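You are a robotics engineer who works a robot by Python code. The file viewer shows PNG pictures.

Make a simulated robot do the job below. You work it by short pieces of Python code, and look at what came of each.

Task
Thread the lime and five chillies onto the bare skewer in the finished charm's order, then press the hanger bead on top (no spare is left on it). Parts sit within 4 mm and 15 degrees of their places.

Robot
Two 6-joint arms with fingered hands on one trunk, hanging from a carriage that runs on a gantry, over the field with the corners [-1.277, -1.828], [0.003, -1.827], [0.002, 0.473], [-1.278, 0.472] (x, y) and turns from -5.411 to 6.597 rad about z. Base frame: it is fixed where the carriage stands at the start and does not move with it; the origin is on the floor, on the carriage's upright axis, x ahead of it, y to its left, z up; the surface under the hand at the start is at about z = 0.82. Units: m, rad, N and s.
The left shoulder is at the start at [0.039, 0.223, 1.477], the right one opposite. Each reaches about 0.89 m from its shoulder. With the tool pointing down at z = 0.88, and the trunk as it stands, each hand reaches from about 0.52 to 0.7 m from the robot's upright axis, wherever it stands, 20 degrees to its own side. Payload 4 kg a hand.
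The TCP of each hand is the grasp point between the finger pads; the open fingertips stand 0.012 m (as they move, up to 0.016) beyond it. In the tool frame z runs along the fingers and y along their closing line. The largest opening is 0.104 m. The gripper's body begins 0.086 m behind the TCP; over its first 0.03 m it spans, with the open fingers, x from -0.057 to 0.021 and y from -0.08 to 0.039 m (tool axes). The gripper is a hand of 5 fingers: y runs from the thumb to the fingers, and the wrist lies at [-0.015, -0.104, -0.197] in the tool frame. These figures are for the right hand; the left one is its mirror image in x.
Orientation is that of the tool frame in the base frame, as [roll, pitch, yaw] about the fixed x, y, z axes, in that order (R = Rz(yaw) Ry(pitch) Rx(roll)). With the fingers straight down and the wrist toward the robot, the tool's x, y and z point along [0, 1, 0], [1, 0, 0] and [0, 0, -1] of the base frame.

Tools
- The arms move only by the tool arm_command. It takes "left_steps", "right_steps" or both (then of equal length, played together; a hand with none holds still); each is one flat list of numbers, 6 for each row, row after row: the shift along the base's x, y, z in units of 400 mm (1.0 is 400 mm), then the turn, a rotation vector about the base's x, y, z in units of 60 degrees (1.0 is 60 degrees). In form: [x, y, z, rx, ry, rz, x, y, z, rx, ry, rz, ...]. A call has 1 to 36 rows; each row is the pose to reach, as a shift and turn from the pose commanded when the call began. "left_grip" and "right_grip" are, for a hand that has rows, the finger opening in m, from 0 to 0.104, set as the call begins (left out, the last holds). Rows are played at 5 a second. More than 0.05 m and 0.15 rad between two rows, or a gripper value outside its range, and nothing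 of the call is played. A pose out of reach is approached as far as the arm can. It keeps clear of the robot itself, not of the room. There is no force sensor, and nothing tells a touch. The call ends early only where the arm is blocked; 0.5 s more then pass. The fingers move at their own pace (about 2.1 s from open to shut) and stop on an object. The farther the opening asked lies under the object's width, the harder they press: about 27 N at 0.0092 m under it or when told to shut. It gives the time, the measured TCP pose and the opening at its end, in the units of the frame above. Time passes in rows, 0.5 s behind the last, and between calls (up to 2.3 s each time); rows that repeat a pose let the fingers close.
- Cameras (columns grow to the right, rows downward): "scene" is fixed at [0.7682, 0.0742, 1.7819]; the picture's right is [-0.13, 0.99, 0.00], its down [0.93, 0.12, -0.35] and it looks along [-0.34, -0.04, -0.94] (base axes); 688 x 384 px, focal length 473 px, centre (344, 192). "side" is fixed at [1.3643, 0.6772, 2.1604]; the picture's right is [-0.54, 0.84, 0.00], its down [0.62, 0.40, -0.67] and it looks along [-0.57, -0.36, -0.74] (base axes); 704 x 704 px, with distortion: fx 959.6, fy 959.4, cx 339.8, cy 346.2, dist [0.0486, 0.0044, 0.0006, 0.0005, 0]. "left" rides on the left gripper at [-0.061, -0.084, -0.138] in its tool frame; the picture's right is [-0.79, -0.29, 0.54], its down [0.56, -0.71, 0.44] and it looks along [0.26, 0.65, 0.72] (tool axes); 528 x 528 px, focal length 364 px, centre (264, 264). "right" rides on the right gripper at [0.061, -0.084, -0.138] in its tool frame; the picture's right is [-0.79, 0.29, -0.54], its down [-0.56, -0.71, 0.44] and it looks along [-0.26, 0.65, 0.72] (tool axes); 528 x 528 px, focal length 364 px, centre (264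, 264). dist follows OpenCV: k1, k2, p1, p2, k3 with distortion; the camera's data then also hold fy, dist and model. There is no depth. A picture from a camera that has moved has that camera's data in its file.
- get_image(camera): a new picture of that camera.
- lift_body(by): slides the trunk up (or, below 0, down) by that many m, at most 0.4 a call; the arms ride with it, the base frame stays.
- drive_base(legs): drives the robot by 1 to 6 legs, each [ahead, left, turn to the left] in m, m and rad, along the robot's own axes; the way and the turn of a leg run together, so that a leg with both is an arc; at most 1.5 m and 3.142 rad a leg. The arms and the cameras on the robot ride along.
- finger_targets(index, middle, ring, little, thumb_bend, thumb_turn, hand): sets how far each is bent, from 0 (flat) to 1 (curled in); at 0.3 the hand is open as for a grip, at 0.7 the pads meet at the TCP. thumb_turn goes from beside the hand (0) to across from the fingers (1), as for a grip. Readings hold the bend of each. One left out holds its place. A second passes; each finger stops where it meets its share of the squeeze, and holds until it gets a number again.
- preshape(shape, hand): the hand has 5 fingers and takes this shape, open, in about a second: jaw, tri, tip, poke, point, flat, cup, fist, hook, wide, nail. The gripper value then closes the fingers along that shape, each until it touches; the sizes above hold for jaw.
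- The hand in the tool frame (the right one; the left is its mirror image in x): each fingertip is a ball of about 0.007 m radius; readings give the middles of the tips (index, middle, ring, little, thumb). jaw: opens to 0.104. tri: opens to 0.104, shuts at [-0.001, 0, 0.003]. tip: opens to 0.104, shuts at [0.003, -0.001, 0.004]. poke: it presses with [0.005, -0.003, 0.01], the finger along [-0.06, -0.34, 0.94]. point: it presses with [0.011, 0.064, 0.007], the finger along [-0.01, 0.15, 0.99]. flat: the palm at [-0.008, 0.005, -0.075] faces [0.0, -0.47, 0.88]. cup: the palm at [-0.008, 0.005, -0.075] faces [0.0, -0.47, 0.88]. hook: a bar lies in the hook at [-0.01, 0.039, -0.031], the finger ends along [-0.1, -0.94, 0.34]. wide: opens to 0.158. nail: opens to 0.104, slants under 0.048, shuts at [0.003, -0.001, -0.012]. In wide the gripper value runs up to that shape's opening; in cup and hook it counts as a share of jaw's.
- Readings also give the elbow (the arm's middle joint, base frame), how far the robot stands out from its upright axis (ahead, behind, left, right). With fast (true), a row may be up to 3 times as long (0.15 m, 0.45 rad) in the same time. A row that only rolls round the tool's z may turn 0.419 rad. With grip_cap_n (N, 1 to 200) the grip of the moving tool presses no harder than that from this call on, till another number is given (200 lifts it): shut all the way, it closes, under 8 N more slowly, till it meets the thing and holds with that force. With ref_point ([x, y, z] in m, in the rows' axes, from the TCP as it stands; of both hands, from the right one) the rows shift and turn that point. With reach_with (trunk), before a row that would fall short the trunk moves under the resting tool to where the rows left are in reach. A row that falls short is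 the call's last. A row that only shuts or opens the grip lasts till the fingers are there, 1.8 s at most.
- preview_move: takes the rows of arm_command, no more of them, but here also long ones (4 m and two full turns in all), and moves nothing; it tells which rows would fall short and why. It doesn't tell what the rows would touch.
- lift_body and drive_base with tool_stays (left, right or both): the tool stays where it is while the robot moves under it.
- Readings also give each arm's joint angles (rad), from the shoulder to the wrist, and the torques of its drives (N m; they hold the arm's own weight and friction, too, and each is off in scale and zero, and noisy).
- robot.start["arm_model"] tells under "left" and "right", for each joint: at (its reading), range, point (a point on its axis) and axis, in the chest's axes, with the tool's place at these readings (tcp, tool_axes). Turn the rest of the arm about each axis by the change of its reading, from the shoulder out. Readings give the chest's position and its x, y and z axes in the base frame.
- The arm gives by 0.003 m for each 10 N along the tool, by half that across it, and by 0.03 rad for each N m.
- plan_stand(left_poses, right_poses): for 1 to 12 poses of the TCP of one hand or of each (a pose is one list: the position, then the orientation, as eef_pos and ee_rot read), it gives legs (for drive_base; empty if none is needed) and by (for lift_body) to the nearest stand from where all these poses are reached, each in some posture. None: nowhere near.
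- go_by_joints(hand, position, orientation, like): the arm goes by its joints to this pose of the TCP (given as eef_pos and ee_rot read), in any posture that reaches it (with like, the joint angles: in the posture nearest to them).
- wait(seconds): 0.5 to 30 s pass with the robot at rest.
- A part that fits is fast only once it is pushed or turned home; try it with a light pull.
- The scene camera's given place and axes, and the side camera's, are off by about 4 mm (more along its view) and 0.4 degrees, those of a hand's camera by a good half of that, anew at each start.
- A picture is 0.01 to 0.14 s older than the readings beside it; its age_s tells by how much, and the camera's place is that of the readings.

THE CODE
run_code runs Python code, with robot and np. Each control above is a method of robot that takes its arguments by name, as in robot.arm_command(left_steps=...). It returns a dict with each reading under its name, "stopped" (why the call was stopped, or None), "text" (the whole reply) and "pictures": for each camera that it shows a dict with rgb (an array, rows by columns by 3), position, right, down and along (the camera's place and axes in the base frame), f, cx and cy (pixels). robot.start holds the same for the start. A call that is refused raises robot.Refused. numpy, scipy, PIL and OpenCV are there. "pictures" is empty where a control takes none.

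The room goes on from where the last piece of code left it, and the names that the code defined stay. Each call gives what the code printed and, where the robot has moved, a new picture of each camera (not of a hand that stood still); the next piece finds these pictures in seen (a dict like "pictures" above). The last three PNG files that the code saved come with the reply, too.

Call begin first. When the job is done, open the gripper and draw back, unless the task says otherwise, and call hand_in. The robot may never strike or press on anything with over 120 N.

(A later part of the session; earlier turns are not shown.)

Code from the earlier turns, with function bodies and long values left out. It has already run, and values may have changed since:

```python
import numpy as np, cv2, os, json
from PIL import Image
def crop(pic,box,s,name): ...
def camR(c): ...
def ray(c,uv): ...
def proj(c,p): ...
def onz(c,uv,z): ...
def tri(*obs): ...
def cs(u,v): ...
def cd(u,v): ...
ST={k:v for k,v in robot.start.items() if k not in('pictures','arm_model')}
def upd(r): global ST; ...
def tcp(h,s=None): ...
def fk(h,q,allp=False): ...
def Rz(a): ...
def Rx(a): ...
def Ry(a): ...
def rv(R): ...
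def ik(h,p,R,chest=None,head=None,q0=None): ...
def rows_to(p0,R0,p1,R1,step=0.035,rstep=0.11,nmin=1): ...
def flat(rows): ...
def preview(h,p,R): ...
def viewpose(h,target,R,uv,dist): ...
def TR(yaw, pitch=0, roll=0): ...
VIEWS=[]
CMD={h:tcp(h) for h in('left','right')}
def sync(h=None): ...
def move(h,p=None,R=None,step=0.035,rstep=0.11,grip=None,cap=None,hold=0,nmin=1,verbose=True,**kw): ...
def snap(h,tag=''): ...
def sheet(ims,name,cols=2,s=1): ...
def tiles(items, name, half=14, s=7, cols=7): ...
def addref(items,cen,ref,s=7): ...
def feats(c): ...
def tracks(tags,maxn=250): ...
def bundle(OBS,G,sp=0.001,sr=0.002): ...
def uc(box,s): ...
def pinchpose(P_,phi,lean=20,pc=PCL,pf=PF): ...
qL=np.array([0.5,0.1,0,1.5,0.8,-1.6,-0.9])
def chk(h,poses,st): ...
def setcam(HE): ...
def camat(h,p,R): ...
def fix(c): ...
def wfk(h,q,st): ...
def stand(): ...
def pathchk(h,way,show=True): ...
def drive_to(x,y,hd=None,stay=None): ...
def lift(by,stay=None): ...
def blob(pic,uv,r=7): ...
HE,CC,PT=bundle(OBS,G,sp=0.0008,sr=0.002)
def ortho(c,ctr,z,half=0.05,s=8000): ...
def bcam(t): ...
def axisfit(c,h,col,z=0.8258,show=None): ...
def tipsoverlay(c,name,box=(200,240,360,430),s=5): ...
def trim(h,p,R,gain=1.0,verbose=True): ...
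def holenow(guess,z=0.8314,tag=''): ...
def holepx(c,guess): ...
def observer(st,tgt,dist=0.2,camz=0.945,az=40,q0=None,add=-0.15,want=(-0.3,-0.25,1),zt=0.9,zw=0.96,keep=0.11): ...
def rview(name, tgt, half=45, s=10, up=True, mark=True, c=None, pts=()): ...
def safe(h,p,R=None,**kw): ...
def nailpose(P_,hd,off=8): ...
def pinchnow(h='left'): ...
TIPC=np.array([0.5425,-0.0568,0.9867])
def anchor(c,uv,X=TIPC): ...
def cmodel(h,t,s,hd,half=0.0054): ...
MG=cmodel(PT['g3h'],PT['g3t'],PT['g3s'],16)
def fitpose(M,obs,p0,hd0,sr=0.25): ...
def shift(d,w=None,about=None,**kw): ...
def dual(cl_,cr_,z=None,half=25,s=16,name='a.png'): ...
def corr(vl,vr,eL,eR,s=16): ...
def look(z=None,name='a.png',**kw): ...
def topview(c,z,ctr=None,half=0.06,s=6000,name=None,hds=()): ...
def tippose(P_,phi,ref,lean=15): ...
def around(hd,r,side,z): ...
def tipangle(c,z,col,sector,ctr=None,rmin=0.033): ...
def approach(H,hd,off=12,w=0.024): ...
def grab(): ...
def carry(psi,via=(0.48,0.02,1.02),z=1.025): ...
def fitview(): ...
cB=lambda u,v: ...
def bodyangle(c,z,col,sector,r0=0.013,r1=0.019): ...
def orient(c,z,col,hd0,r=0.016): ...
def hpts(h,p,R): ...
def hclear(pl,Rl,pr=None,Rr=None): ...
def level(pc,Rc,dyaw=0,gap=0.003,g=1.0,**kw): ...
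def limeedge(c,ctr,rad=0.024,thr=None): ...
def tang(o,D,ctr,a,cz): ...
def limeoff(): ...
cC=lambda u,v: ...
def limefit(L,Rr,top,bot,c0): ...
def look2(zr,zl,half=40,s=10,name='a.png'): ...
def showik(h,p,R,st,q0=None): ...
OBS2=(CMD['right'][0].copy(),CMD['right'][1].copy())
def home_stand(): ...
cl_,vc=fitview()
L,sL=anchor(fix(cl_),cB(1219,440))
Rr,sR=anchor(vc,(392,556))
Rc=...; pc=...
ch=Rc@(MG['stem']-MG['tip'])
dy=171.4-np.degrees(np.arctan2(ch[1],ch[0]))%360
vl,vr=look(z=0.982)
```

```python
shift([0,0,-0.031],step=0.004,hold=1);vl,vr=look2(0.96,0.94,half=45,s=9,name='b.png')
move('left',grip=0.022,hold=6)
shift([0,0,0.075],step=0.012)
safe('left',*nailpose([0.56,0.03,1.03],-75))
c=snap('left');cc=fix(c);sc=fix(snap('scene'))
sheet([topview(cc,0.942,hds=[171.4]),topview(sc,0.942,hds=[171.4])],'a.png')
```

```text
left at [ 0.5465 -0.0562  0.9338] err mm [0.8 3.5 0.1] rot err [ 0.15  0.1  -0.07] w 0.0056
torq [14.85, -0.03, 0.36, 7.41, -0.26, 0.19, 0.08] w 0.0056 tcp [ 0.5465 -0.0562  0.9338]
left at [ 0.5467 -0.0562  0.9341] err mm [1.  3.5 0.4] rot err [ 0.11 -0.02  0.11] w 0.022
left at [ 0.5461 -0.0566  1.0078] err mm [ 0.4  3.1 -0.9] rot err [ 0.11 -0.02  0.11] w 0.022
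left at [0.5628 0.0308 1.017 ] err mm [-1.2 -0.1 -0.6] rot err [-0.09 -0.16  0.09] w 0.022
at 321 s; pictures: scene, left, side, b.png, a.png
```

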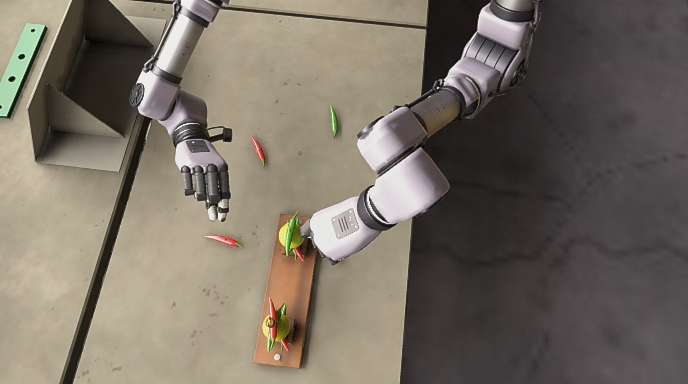

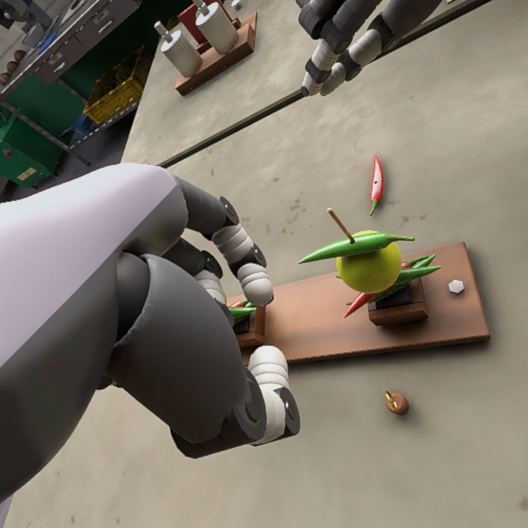

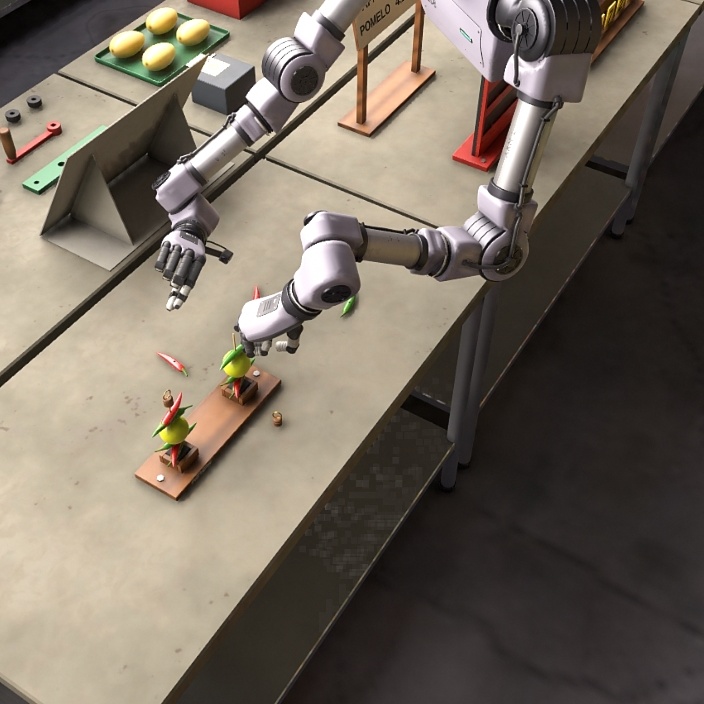

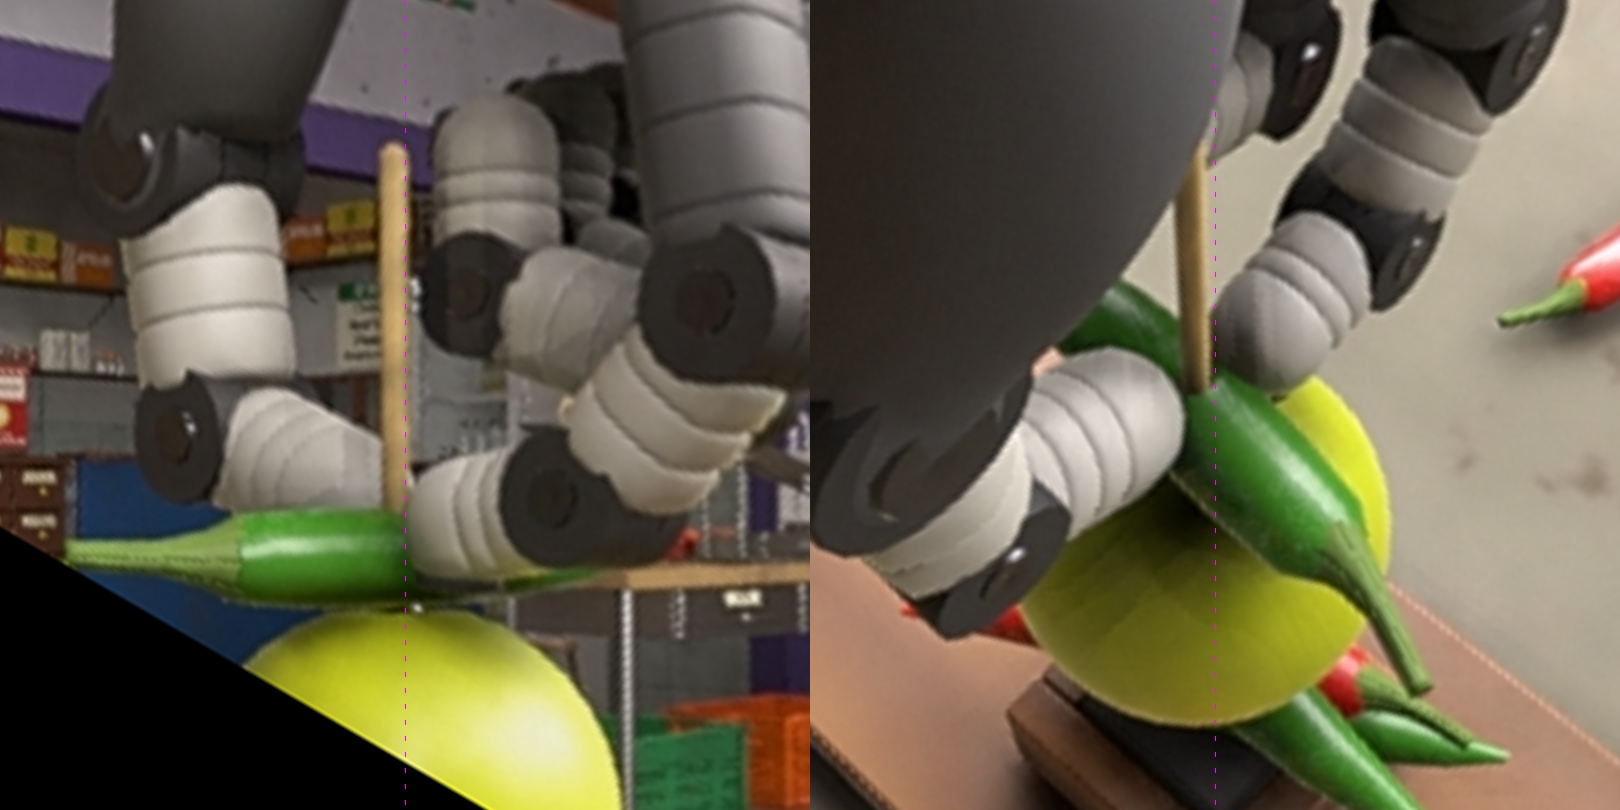

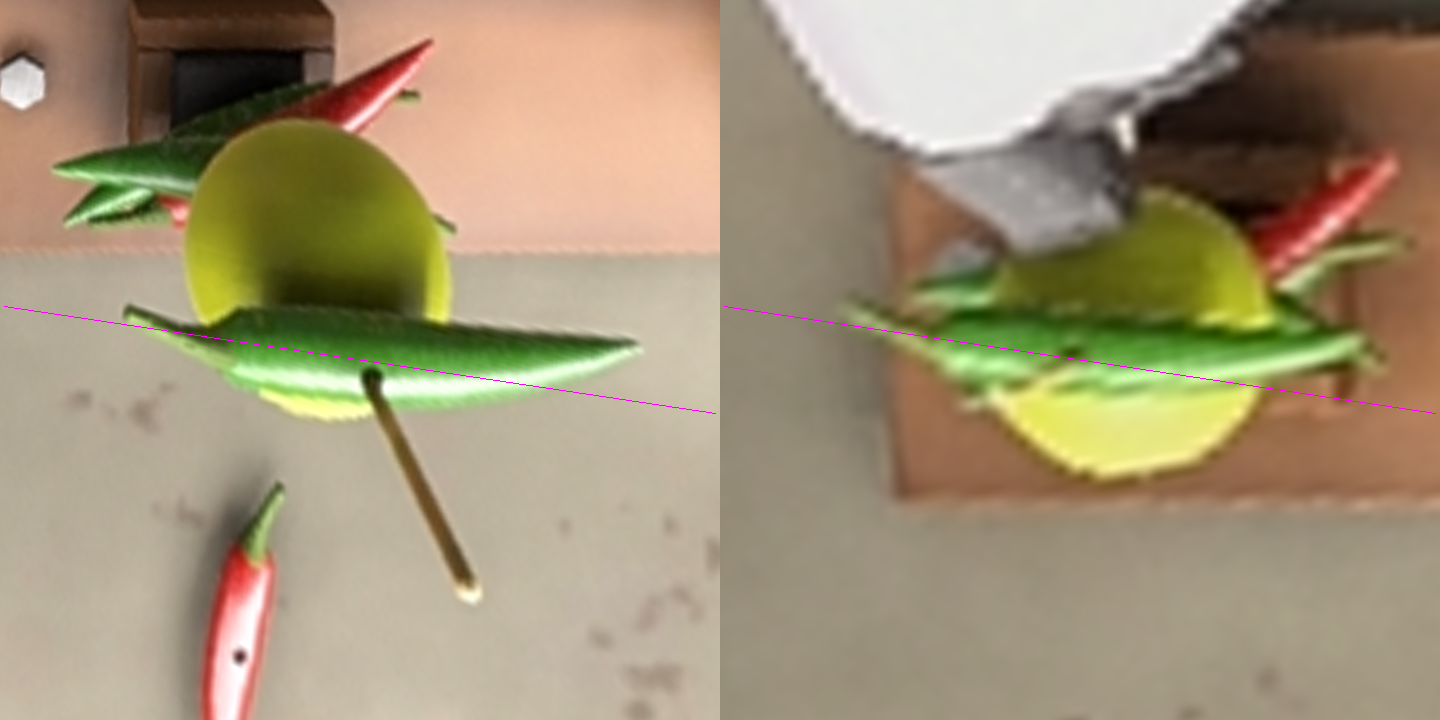

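```python
import inspect
print(stand(), tcp('left'), tcp('right'))
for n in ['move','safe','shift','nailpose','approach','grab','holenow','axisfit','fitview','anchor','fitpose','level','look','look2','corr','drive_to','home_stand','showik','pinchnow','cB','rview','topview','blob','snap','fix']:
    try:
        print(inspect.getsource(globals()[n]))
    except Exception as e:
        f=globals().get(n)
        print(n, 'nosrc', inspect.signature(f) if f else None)
```

```text
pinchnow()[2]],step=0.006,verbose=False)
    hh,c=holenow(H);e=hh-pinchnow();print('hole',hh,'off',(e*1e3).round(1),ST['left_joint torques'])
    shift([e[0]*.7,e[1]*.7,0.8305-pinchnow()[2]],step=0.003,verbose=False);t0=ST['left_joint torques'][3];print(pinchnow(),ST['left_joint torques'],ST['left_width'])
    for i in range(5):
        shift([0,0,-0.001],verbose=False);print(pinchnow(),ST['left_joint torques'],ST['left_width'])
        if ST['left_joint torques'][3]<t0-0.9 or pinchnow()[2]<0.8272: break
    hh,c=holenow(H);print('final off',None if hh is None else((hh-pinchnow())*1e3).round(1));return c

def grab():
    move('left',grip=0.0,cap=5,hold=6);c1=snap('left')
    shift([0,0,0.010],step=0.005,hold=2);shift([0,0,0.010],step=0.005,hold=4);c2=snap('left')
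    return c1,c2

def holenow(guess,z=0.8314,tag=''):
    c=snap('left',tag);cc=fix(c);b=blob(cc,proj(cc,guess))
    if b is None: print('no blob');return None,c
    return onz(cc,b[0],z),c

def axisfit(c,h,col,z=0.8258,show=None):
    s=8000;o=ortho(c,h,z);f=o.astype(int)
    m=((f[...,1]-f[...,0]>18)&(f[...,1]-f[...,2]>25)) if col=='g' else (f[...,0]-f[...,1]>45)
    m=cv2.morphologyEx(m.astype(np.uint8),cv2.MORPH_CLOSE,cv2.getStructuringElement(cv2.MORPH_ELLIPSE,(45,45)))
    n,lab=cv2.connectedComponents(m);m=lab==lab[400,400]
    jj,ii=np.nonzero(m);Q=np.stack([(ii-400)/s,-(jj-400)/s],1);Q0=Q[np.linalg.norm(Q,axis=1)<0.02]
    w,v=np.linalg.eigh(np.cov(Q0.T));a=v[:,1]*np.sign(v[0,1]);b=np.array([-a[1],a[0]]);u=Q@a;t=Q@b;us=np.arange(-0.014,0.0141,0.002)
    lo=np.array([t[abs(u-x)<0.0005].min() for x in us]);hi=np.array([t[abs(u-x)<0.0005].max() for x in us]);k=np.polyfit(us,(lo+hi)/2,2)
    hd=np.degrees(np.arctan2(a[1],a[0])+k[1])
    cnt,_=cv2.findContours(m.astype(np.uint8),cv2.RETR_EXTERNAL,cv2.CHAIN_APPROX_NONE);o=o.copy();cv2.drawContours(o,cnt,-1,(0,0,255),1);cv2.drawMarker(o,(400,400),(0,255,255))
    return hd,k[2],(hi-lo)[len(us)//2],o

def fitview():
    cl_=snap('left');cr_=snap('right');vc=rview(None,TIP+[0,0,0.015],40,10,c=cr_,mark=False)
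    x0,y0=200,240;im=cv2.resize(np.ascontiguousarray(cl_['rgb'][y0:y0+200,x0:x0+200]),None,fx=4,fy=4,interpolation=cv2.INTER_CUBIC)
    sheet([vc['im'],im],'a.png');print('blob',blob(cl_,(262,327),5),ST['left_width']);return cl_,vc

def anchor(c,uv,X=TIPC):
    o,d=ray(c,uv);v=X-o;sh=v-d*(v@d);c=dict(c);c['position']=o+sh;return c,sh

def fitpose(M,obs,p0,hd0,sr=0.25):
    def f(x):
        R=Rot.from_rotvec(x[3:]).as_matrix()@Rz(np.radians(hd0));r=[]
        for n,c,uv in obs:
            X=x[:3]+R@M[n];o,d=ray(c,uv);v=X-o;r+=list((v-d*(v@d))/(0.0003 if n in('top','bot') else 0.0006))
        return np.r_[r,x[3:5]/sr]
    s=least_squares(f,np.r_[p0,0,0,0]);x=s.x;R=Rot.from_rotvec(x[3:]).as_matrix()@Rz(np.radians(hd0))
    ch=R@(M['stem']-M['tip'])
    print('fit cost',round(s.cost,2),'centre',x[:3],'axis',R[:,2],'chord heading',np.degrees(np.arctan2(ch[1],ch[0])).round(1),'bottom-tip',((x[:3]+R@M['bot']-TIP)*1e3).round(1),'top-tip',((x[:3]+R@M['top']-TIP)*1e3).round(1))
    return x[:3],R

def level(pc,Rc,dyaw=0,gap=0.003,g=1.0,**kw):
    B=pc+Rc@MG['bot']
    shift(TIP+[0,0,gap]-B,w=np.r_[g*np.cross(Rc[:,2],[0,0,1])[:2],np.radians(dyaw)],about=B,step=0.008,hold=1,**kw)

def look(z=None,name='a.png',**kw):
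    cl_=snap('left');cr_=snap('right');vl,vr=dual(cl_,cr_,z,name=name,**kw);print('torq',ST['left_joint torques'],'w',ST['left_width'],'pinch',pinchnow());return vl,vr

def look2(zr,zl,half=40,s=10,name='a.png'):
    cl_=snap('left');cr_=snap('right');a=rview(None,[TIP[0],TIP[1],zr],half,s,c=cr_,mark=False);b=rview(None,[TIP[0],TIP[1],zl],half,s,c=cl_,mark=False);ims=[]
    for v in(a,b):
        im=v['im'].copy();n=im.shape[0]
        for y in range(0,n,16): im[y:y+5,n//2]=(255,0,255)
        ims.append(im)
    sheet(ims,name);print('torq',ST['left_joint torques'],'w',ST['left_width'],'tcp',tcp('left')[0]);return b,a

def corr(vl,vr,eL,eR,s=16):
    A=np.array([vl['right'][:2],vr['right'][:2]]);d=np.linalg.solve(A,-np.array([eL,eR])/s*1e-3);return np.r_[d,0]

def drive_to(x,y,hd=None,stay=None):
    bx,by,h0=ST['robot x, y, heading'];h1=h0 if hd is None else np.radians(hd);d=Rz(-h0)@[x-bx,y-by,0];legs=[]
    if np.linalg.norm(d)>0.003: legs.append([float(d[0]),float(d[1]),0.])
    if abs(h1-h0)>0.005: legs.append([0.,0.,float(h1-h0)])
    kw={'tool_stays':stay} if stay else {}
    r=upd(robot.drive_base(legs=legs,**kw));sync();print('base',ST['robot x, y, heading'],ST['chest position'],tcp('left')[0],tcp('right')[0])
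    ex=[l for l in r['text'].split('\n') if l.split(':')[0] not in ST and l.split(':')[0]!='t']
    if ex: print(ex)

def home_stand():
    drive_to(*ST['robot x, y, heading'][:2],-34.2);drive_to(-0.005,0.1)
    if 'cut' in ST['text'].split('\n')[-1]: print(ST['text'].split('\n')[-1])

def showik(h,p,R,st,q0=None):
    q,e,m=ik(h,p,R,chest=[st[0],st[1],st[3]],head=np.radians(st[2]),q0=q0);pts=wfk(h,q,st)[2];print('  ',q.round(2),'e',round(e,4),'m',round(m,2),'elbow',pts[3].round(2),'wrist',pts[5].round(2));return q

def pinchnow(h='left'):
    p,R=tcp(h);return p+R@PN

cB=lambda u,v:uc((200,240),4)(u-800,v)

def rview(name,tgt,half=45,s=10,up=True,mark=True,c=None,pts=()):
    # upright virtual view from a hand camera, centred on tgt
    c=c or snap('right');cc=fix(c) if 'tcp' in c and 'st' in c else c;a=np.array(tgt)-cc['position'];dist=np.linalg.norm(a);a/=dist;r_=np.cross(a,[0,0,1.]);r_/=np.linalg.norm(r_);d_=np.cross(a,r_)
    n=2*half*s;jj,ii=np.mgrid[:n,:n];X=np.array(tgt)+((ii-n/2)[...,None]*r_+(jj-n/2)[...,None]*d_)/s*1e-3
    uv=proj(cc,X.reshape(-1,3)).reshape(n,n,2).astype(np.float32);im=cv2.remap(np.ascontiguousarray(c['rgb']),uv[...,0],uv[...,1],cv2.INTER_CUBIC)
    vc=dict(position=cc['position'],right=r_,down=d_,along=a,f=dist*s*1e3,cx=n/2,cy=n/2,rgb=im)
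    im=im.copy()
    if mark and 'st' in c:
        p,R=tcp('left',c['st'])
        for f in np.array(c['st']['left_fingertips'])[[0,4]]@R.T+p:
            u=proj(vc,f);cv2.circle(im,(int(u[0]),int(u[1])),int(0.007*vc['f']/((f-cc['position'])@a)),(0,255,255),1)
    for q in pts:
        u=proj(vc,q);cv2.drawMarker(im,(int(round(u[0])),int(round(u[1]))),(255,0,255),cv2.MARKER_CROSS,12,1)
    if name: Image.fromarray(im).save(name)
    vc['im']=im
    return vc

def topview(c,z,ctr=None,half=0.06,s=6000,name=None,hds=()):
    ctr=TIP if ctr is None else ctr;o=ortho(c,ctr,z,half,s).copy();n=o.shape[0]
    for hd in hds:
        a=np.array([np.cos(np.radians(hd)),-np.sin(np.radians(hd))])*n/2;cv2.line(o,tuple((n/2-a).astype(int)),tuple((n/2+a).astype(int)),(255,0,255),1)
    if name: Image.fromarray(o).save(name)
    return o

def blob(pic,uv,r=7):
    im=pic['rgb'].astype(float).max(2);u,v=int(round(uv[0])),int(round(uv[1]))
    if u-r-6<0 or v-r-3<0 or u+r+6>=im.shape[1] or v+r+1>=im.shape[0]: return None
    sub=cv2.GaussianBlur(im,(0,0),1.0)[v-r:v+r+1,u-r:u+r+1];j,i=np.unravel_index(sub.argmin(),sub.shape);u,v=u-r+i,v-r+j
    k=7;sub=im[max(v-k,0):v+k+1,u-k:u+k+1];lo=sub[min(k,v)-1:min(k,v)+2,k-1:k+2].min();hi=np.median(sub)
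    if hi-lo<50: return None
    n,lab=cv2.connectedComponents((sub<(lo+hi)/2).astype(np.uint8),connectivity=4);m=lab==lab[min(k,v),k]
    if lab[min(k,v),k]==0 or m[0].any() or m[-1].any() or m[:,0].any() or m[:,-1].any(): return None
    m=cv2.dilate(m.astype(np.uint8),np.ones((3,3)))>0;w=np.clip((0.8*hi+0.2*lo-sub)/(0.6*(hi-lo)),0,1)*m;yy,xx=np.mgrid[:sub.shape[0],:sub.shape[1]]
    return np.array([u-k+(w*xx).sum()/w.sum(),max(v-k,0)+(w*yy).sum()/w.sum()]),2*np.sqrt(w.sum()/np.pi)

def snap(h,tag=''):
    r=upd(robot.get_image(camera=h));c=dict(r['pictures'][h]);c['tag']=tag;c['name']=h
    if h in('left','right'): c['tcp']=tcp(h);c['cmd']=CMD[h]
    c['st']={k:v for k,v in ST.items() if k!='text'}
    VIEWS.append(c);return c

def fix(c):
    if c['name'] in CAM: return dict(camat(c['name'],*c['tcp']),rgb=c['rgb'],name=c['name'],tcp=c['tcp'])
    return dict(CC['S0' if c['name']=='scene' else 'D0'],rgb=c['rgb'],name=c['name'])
at 321 s; pictures: none, as the robot has not moved
```

```python
print(stand(), tcp('left'), tcp('right'))
print(MG, TIPC, PT.keys(), qL)
```

```text
(-0.0096, 0.1013, np.float64(-33.91910147174473), 1.45) (array([0.5628, 0.0308, 1.017 ]), array([[ 0.9199,  0.3922,  0.0029],
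       [ 0.3922, -0.9199, -0.0016],
       [ 0.002 ,  0.0026, -1.    ]])) (array([ 0.5422, -0.1842,  0.9919]), array([[-0.3655,  0.2242,  0.9034],
       [ 0.8072,  0.5597,  0.1877],
       [-0.4636,  0.7978, -0.3856]]))
{'tip': array([-0.0461, -0.006 ,  0.    ]), 'stem': array([ 0.0396, -0.0039,  0.    ]), 'top': array([0.    , 0.    , 0.0054]), 'bot': array([ 0.    ,  0.    , -0.0054])} [ 0.5425 -0.0568  0.9867] dict_keys(['base', 'bolt1', 'cA', 'cB', 'cC', 'cD', 'g3h', 'g3s', 'g3t', 'g4h', 'limehole', 'rAstem', 'redAh', 'redBh', 'redCh', 'tip']) [ 0.5  0.1  0.   1.5  0.8 -1.6 -0.9]
at 321 s; pictures: none, as the robot has not moved
```

```python
cs=snap('scene');cd=snap('side')
Image.fromarray(cv2.resize(cs['rgb'],None,fx=2,fy=2,interpolation=cv2.INTER_CUBIC)).save('s.png');Image.fromarray(cv2.resize(cd['rgb'],None,fx=1.5,fy=1.5,interpolation=cv2.INTER_CUBIC)).save('d.png')
for k,v in PT.items(): print(k,np.round(v,4))
```

```text
base [ 0.5425 -0.057   0.8568]
bolt1 [ 0.4924 -0.0571  0.8362]
cA [ 0.4781 -0.0127  0.8318]
cB [ 0.478  -0.1004  0.8306]
cC [ 0.7776 -0.1003  0.8314]
cD [ 0.7767 -0.0128  0.8316]
g3h [0.3927 0.0482 0.831 ]
g3s [0.4321 0.0556 0.8262]
g3t [0.3502 0.0293 0.826 ]
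g4h [0.4951 0.1467 0.8318]
limehole [0.6979 0.0233 0.8658]
rAstem [ 0.5592 -0.165   0.8265]
redAh [ 0.5478 -0.2036  0.8314]
redBh [ 0.3368 -0.1714  0.8321]
redCh [0.4144 0.1017 0.8314]
tip [ 0.5425 -0.0567  0.9867]
at 321 s; pictures: s.png, d.png
```

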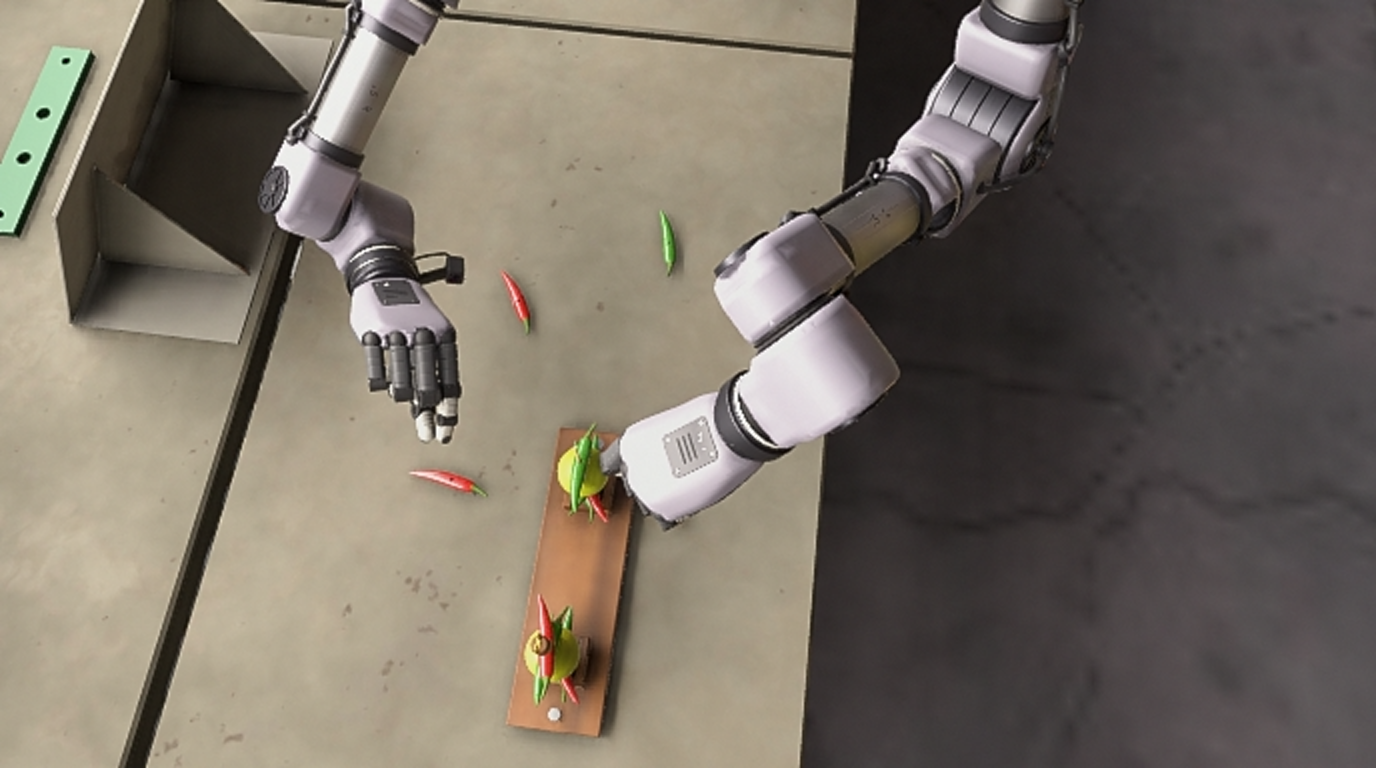

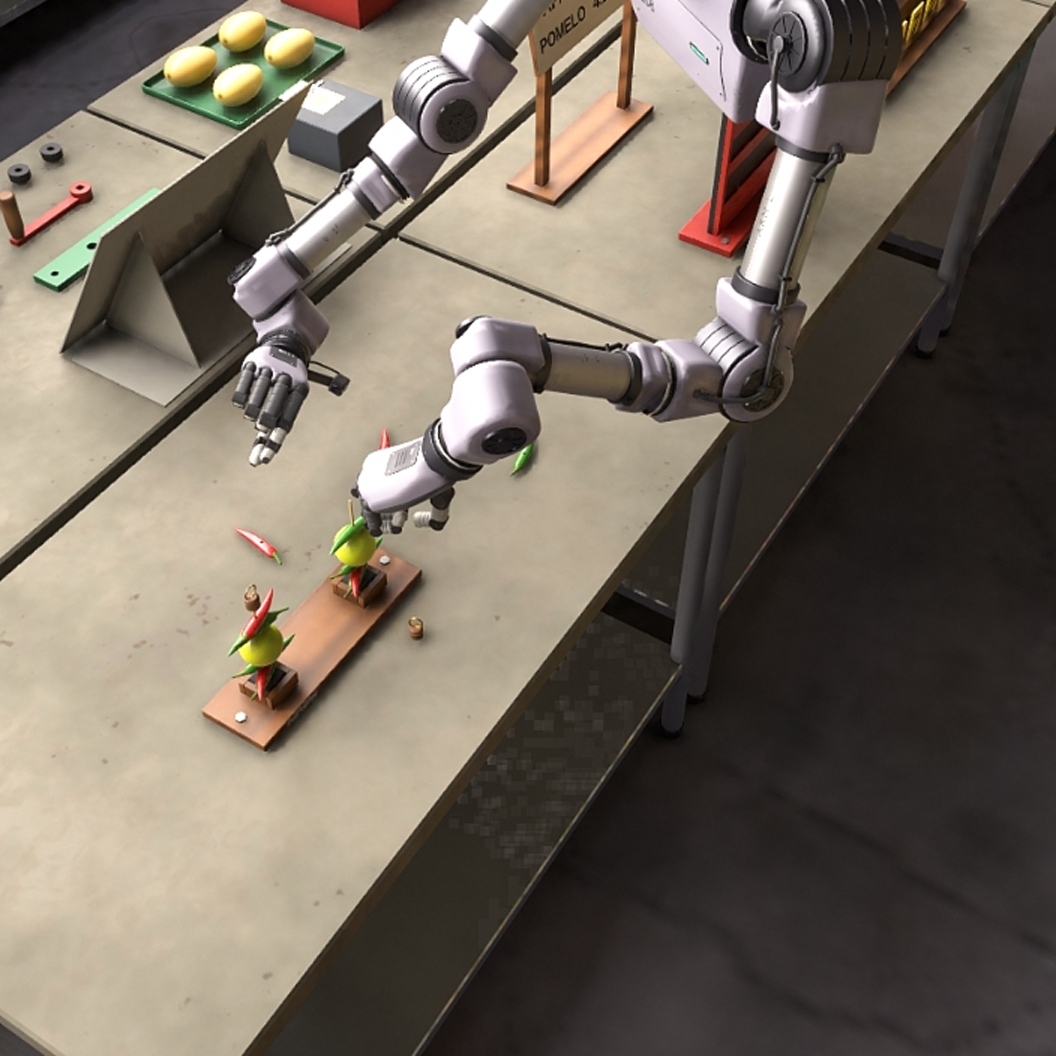

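```python
H=PT['redBh']
print(ST['left_joint angles'],ST['right_joint angles'])
for st in [(-0.01,0.1,-34,1.45),(-0.05,0.0,-34,1.45),(-0.05,-0.1,-34,1.45),(-0.05,-0.15,-34,1.45),(-0.05,-0.22,-34,1.45),(0,-0.25,-34,1.45),(-0.05,-0.05,-50,1.45),(-0.01,0.1,-60,1.45),(-0.01,0.0,-60,1.45),(-0.01,-0.1,-50,1.45)]:
    print(st)
    for z in(0.828,0.9):
        showik('left',*nailpose([H[0],H[1],z],-61,12),st,np.array(ST['left_joint angles']))
```

```text
[0.182, 0.178, 0.0, 1.85, 0.499, -1.452, -0.464] [0.717, -0.115, 0.0, 0.363, 1.927, -1.161, -2.695]
(-0.01, 0.1, -34, 1.45)
   [ 0.06 -0.4   0.    1.14  0.01 -0.63 -0.39] e 0.0545 m 0.0 elbow [0.11 0.12 1.14] wrist [ 0.34 -0.03  0.98]
   [ 0.02 -0.4   0.    1.45  0.12 -0.93 -0.46] e 0.0776 m 0.0 elbow [0.1  0.13 1.13] wrist [ 0.37 -0.02  1.05]
(-0.05, 0.0, -34, 1.45)
   [-0.12 -0.4   0.    1.42 -0.22 -0.68 -0.31] e 0.0003 m 0.0 elbow [0.03 0.06 1.13] wrist [ 0.28 -0.08  1.01]
   [-0.14 -0.4   0.    1.69 -0.07 -0.96 -0.43] e 0.0229 m 0.0 elbow [0.02 0.06 1.13] wrist [ 0.31 -0.06  1.08]
(-0.05, -0.1, -34, 1.45)
   [-0.29 -0.24  0.    1.65  0.02 -0.75 -0.41] e 0.0 m 0.17 elbow [0.01 0.03 1.12] wrist [ 0.28 -0.08  1.01]
   [-0.33 -0.31  0.    1.91 -0.03 -0.97 -0.44] e 0.0 m 0.1 elbow [-0.01  0.02  1.13] wrist [ 0.28 -0.08  1.08]
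(-0.05, -0.15, -34, 1.45)
   [-0.37 -0.12  0.    1.73  0.13 -0.75 -0.41] e 0.0 m 0.28 elbow [0.01 0.03 1.12] wrist [ 0.28 -0.08  1.01]
   [-0.41 -0.16  0.    1.99  0.09 -0.97 -0.4 ] e 0.0 m 0.24 elbow [-0.01  0.03  1.13] wrist [ 0.28 -0.08  1.08]
(-0.05, -0.22, -34, 1.45)
   [-0.48  0.06  0.    1.8   0.28 -0.71 -0.37] e 0.0 m 0.46 elbow [0.01 0.03 1.13] wrist [ 0.28 -0.08  1.01]
   [-0.54  0.08  0.    2.07  0.24 -0.9  -0.29] e 0.0 m 0.45 elbow [-0.    0.05  1.14] wrist [ 0.28 -0.08  1.08]
(0, -0.25, -34, 1.45)
   [-0.63  0.05  0.    1.88  0.3  -0.63 -0.4 ] e 0.0 m 0.46 elbow [0.02 0.03 1.16] wrist [ 0.28 -0.08  1.01]
   [-0.71  0.07  0.    2.14  0.24 -0.8  -0.31] e 0.0 m 0.37 elbow [0.   0.05 1.17] wrist [ 0.28 -0.08  1.08]
(-0.05, -0.05, -50, 1.45)
   [-0.36 -0.15  0.    1.67 -0.14 -0.67  0.  ] e 0.0 m 0.25 elbow [0.05 0.1  1.12] wrist [ 0.28 -0.08  1.01]
   [-0.4  -0.19  0.    1.95 -0.14 -0.89 -0.07] e 0.0 m 0.21 elbow [0.03 0.1  1.13] wrist [ 0.28 -0.08  1.08]
(-0.01, 0.1, -60, 1.45)
   [-0.18 -0.29  0.    1.43 -0.54 -0.64  0.38] e 0.0 m 0.11 elbow [0.1  0.15 1.12] wrist [ 0.28 -0.08  1.01]
   [-0.22 -0.38  0.    1.72 -0.48 -0.85  0.18] e 0.0 m 0.02 elbow [0.07 0.15 1.13] wrist [ 0.28 -0.08  1.08]
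(-0.01, 0.0, -60, 1.45)
   [-0.42 -0.21  0.    1.66 -0.38 -0.61  0.29] e 0.0 m 0.19 elbow [0.09 0.14 1.13] wrist [ 0.28 -0.08  1.01]
   [-0.46 -0.28  0.    1.95 -0.32 -0.83  0.12] e 0.0 m 0.12 elbow [0.06 0.13 1.14] wrist [ 0.28 -0.08  1.08]
(-0.01, -0.1, -50, 1.45)
   [-0.53 -0.16  0.    1.78 -0.13 -0.6  -0.03] e 0.0 m 0.24 elbow [0.05 0.09 1.14] wrist [ 0.28 -0.08  1.01]
   [-0.59 -0.21  0.    2.06 -0.11 -0.81 -0.11] e 0.0 m 0.19 elbow [0.03 0.09 1.15] wrist [ 0.28 -0.08  1.08]
at 321 s; pictures: none, as the robot has not moved
```

```python
safe('right',OBS2[0]+[0,-0.06,0.08],OBS2[1]);safe('right',OBS2[0]+[0.03,-0.2,0.3],OBS2[1])
w1=nailpose([0.45,0.10,1.0],-58,0);w2=nailpose([0.335,0.135,0.92],-61,12)
pathchk('left',[w1,w2])
safe('left',*w1);safe('left',*w2)
print(ST['text'])
```

```text
right at [ 0.542  -0.2441  1.0716] err mm [-1.5 -1.6  3.1] rot err [-0.09 -0.07  0.04] w 0.0114
right at [ 0.5708 -0.3819  1.2911] err mm [-2.7  0.6  2.6] rot err [ 0.06 -0.11  0.1 ] w 0.0114
left margin 0.32 err 0.0 maxdq 0.15 q [-0.25  0.18  0.    2.19  0.37 -1.32 -0.3 ] wrist [0.411 0.198 1.185] elbow [0.136 0.343 1.114]
left margin 0.3 err 0.0 maxdq 0.14 q [-0.61 -0.09  0.    2.18  0.16 -0.95 -0.39] wrist [0.281 0.226 1.105] elbow [-0.013  0.335  1.152]
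left at [0.4539 0.1014 0.9895] err mm [ 0.1 -0.1  1.9] rot err [-0.03 -0.22 -0.03] w 0.022
left at [0.3386 0.1391 0.9081] err mm [0.1 2.  0.5] rot err [0.11 0.1  0.08] w 0.022
t: 326.5
left_eef_pos: [0.3386, 0.1391, 0.9081]
left_ee_rot: [-3.139, 0.0, 0.717]
left_width: 0.022
left_shape: nail
left_bend: [0.72, 0.93, 0.95, 0.96, 0.5, 1.0]
left_fingertips: [[-0.0076, 0.0172, -0.0121], [0.01, -0.0039, -0.0474], [0.0264, -0.0066, -0.0553], [0.0424, -0.0092, -0.0622], [0.0004, -0.0185, -0.0129]]
left_joint angles: [-0.621, -0.086, 0.0, 2.178, 0.157, -0.946, -0.382]
left_joint torques: [-1.87, 0.14, 0.08, 7.63, -0.54, 0.32, 0.22]
left_elbow: [-0.0135, 0.3404, 1.1564]
right_eef_pos: [0.5727, -0.3808, 1.2917]
right_ee_rot: [2.024, 0.483, 1.997]
right_width: 0.0114
right_shape: tip
right_bend: [0.66, 0.93, 0.95, 0.96, 0.65, 1.0]
right_fingertips: [[0.0068, 0.0118, 0.0039], [-0.0097, -0.0039, -0.0464], [-0.0264, -0.0075, -0.0556], [-0.0423, -0.0092, -0.0617], [0.0004, -0.0145, 0.0027]]
right_joint angles: [0.911, 0.094, 0.0, 1.033, 1.648, -1.131, -1.726]
right_joint torques: [20.14, -0.02, 0.88, 8.0, 1.27, 0.38, 0.1]
right_elbow: [0.1211, -0.2949, 1.2639]
left joints allow a turn about the tool's z of: [1.745, 0.0]
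trunk travel left (down, up): [-0.624, 0.176]
robot x, y, heading: [-0.0077, 0.0992, -0.592]
stands out: [0.77, 0.199, 0.312, 0.322]
chest position: [-0.011, 0.1002, 1.4501]
chest axes: [[0.8278, -0.5611, 0.0], [0.5611, 0.8278, 0.0], [0.0, 0.0, 1.0]]
at 327 s; pictures: scene, right, left, side
```

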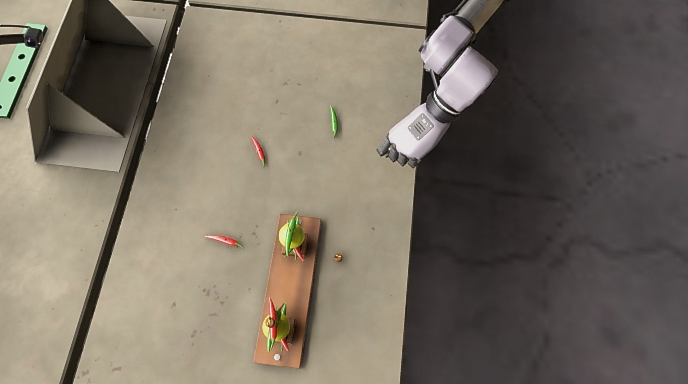

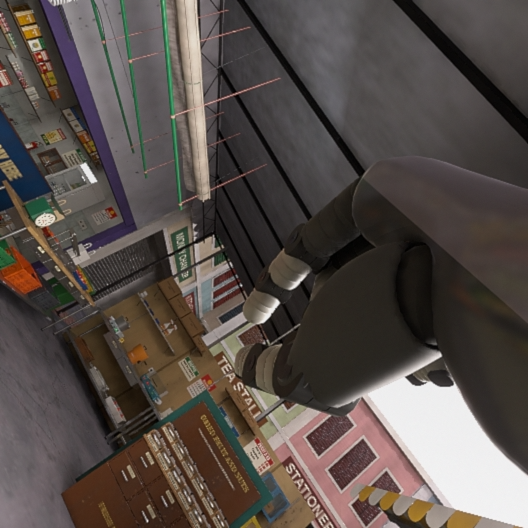

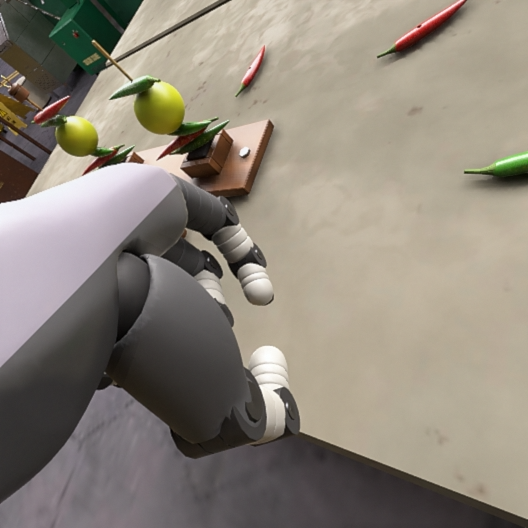

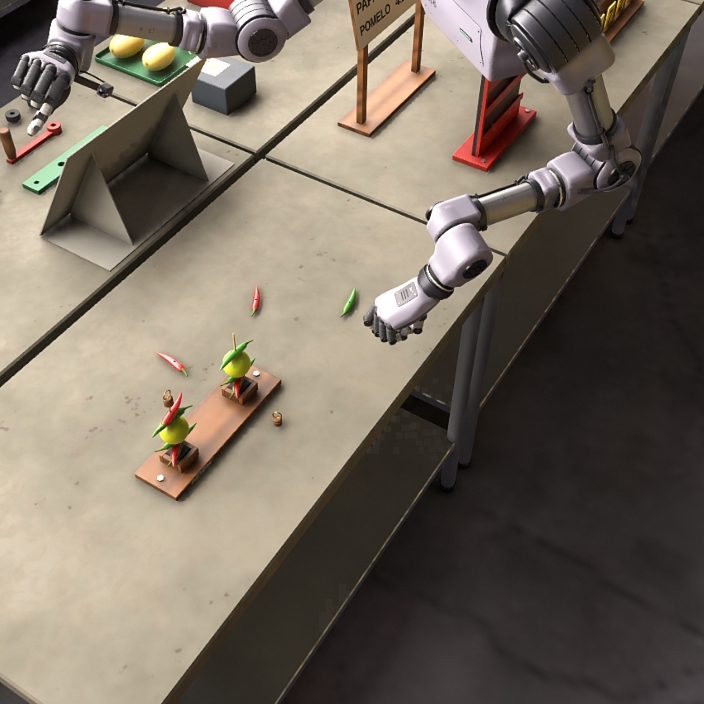

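```python
drive_to(-0.005,-0.06)
cd1=snap('side')
drive_to(-0.005,-0.21)
print(ST['text'][-400:])
Image.fromarray(cd1['rgb']).save('d.png')
```

```text
base [-0.0075, -0.0568, -0.596] [-0.0082, -0.0601, 1.4505] [ 0.3391 -0.023   0.9064] [ 0.5725 -0.543   1.2928]
base [-0.0043, -0.2162, -0.597] [-0.0042, -0.2116, 1.4487] [ 0.344  -0.1744  0.9075] [ 0.5783 -0.6946  1.2924]
1.033, 1.648, -1.131, -1.726]
right_joint torques: [20.24, 0.78, 0.84, 7.41, 1.23, 0.27, 0.11]
right_elbow: [0.1265, -0.6085, 1.266]
trunk travel left (down, up): [-0.624, 0.176]
robot x, y, heading: [-0.0043, -0.2162, -0.597]
stands out: [0.77, 0.198, 0.312, 0.322]
chest position: [-0.0042, -0.2116, 1.4487]
chest axes: [[0.8284, -0.5601, 0.0002], [0.5601, 0.8284, -0.0002], [-0.0001, 0.0003, 1.0]]
at 330 s; pictures: scene, right, left, side, d.png
```

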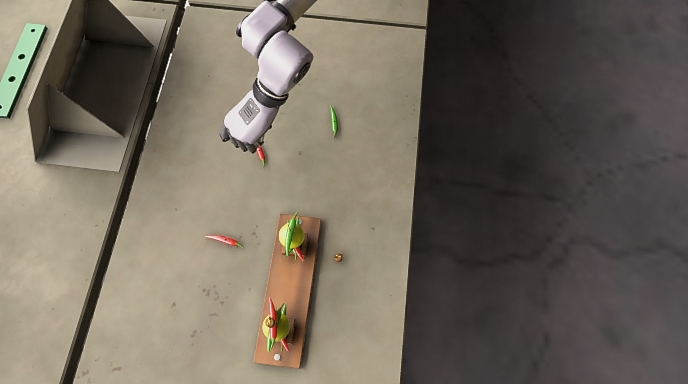

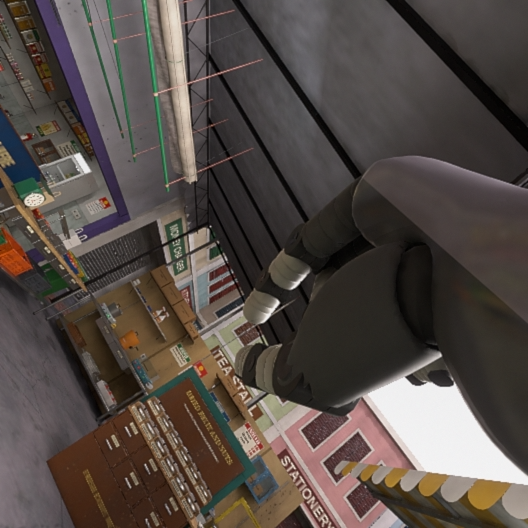

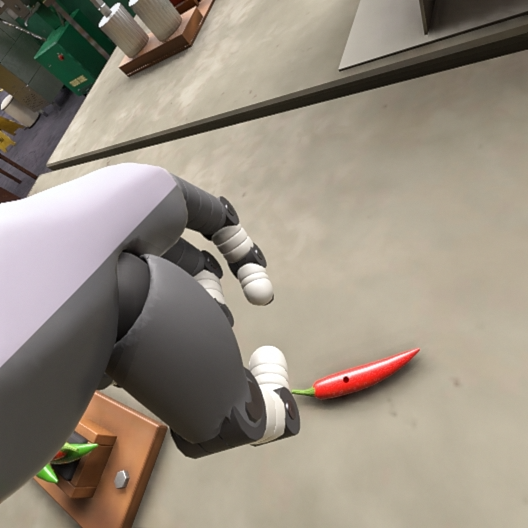

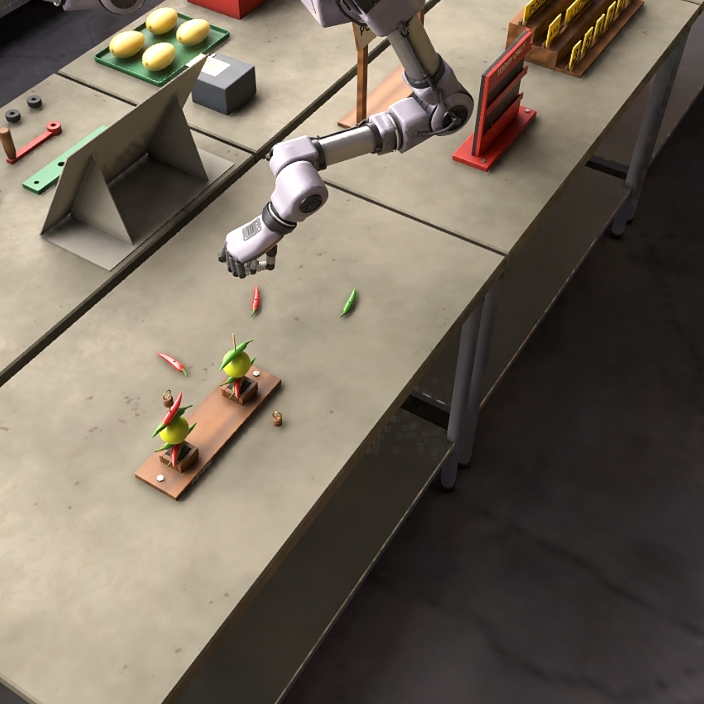

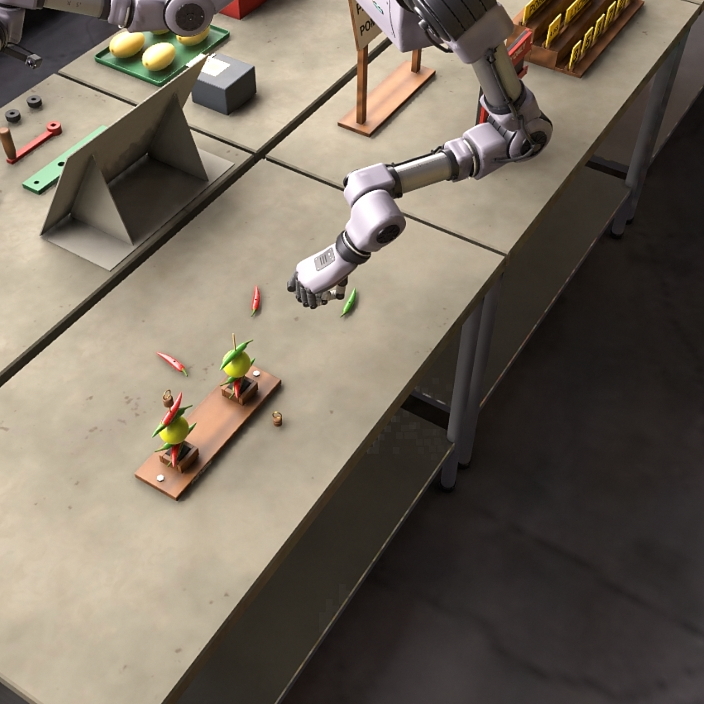

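```python
H=PT['redBh']
u=np.array([np.cos(np.radians(30)),np.sin(np.radians(30)),0])
safe('left',*nailpose([H[0]+0.035*u[0],H[1]+0.035*u[1],0.875],-61,12),step=0.02)
hh,c=holenow(H);print(hh)
hd,off,w,o=axisfit(fix(c),hh,'r');print(hd,off,w);Image.fromarray(o).save('a.png')
```

```text
left at [ 0.3697 -0.1514  0.8613] err mm [-0.9  0.4 -1.3] rot err [0.12 0.26 0.08] w 0.022
[ 0.3351 -0.1712  0.8314]
29.441045139320277 -0.000880046986811328 0.014558415382195216
at 331 s; pictures: scene, left, side, a.png
```

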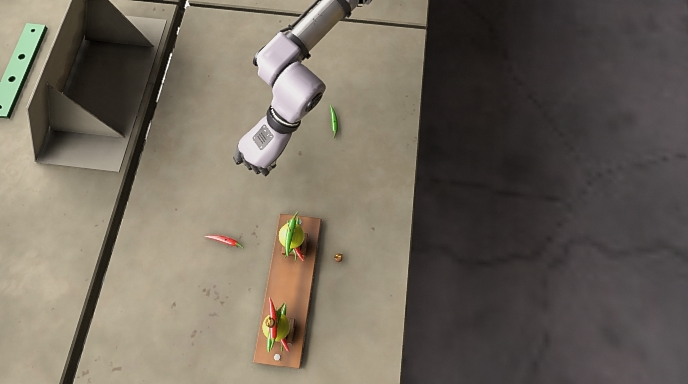

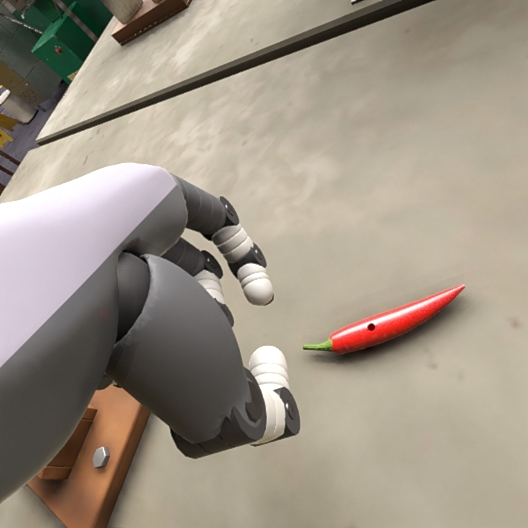

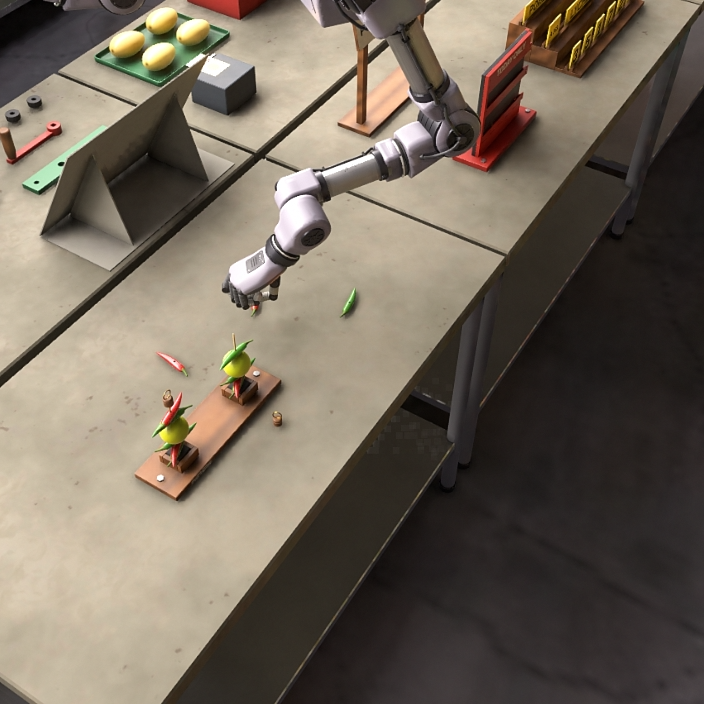

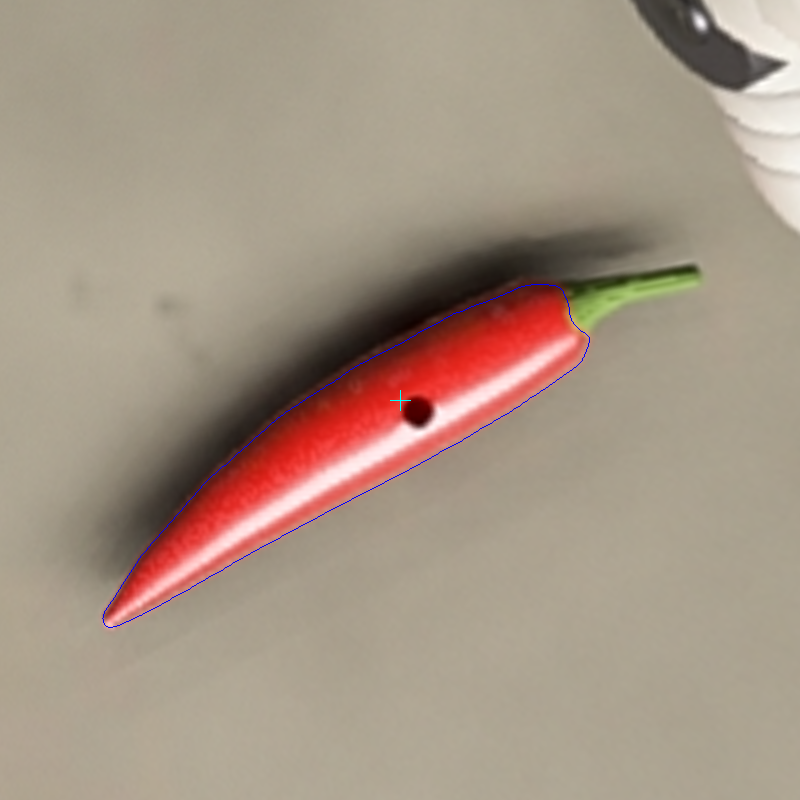

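```python
c0=approach(hh,hd-90)
sheet([c0['rgb'][228:428,164:364]],'a.png',cols=1,s=4)
```

```text
left at [ 0.3382 -0.1677  0.8384] err mm [-0.3  1.4  0.8] rot err [0.07 0.14 0.21] w 0.0228
hole [ 0.3372 -0.1706  0.8314] off [  2.5  -0.8 -19.4]
hole [ 0.336  -0.1713  0.8314] off [-1.3  0.2 -3.4] [-2.38, 0.29, -0.07, 7.24, -0.63, 0.41, 0.15]
[ 0.336  -0.1716  0.8296] [-1.86, -0.06, -0.27, 6.41, -0.56, 0.48, 0.1] 0.0228
[ 0.3365 -0.1707  0.8293] [-2.83, 0.14, -0.64, 7.15, -0.56, 0.37, 0.1] 0.0228
[ 0.3357 -0.1711  0.8284] [-1.92, -0.09, -0.34, 7.02, -0.64, 0.28, 0.11] 0.0228
[ 0.3356 -0.1701  0.8271] [-2.56, 0.58, -0.19, 6.21, -0.52, 0.35, 0.06] 0.0229
final off [-0.3 -0.5  4.3]
at 336 s; pictures: scene, left, side, a.png
```

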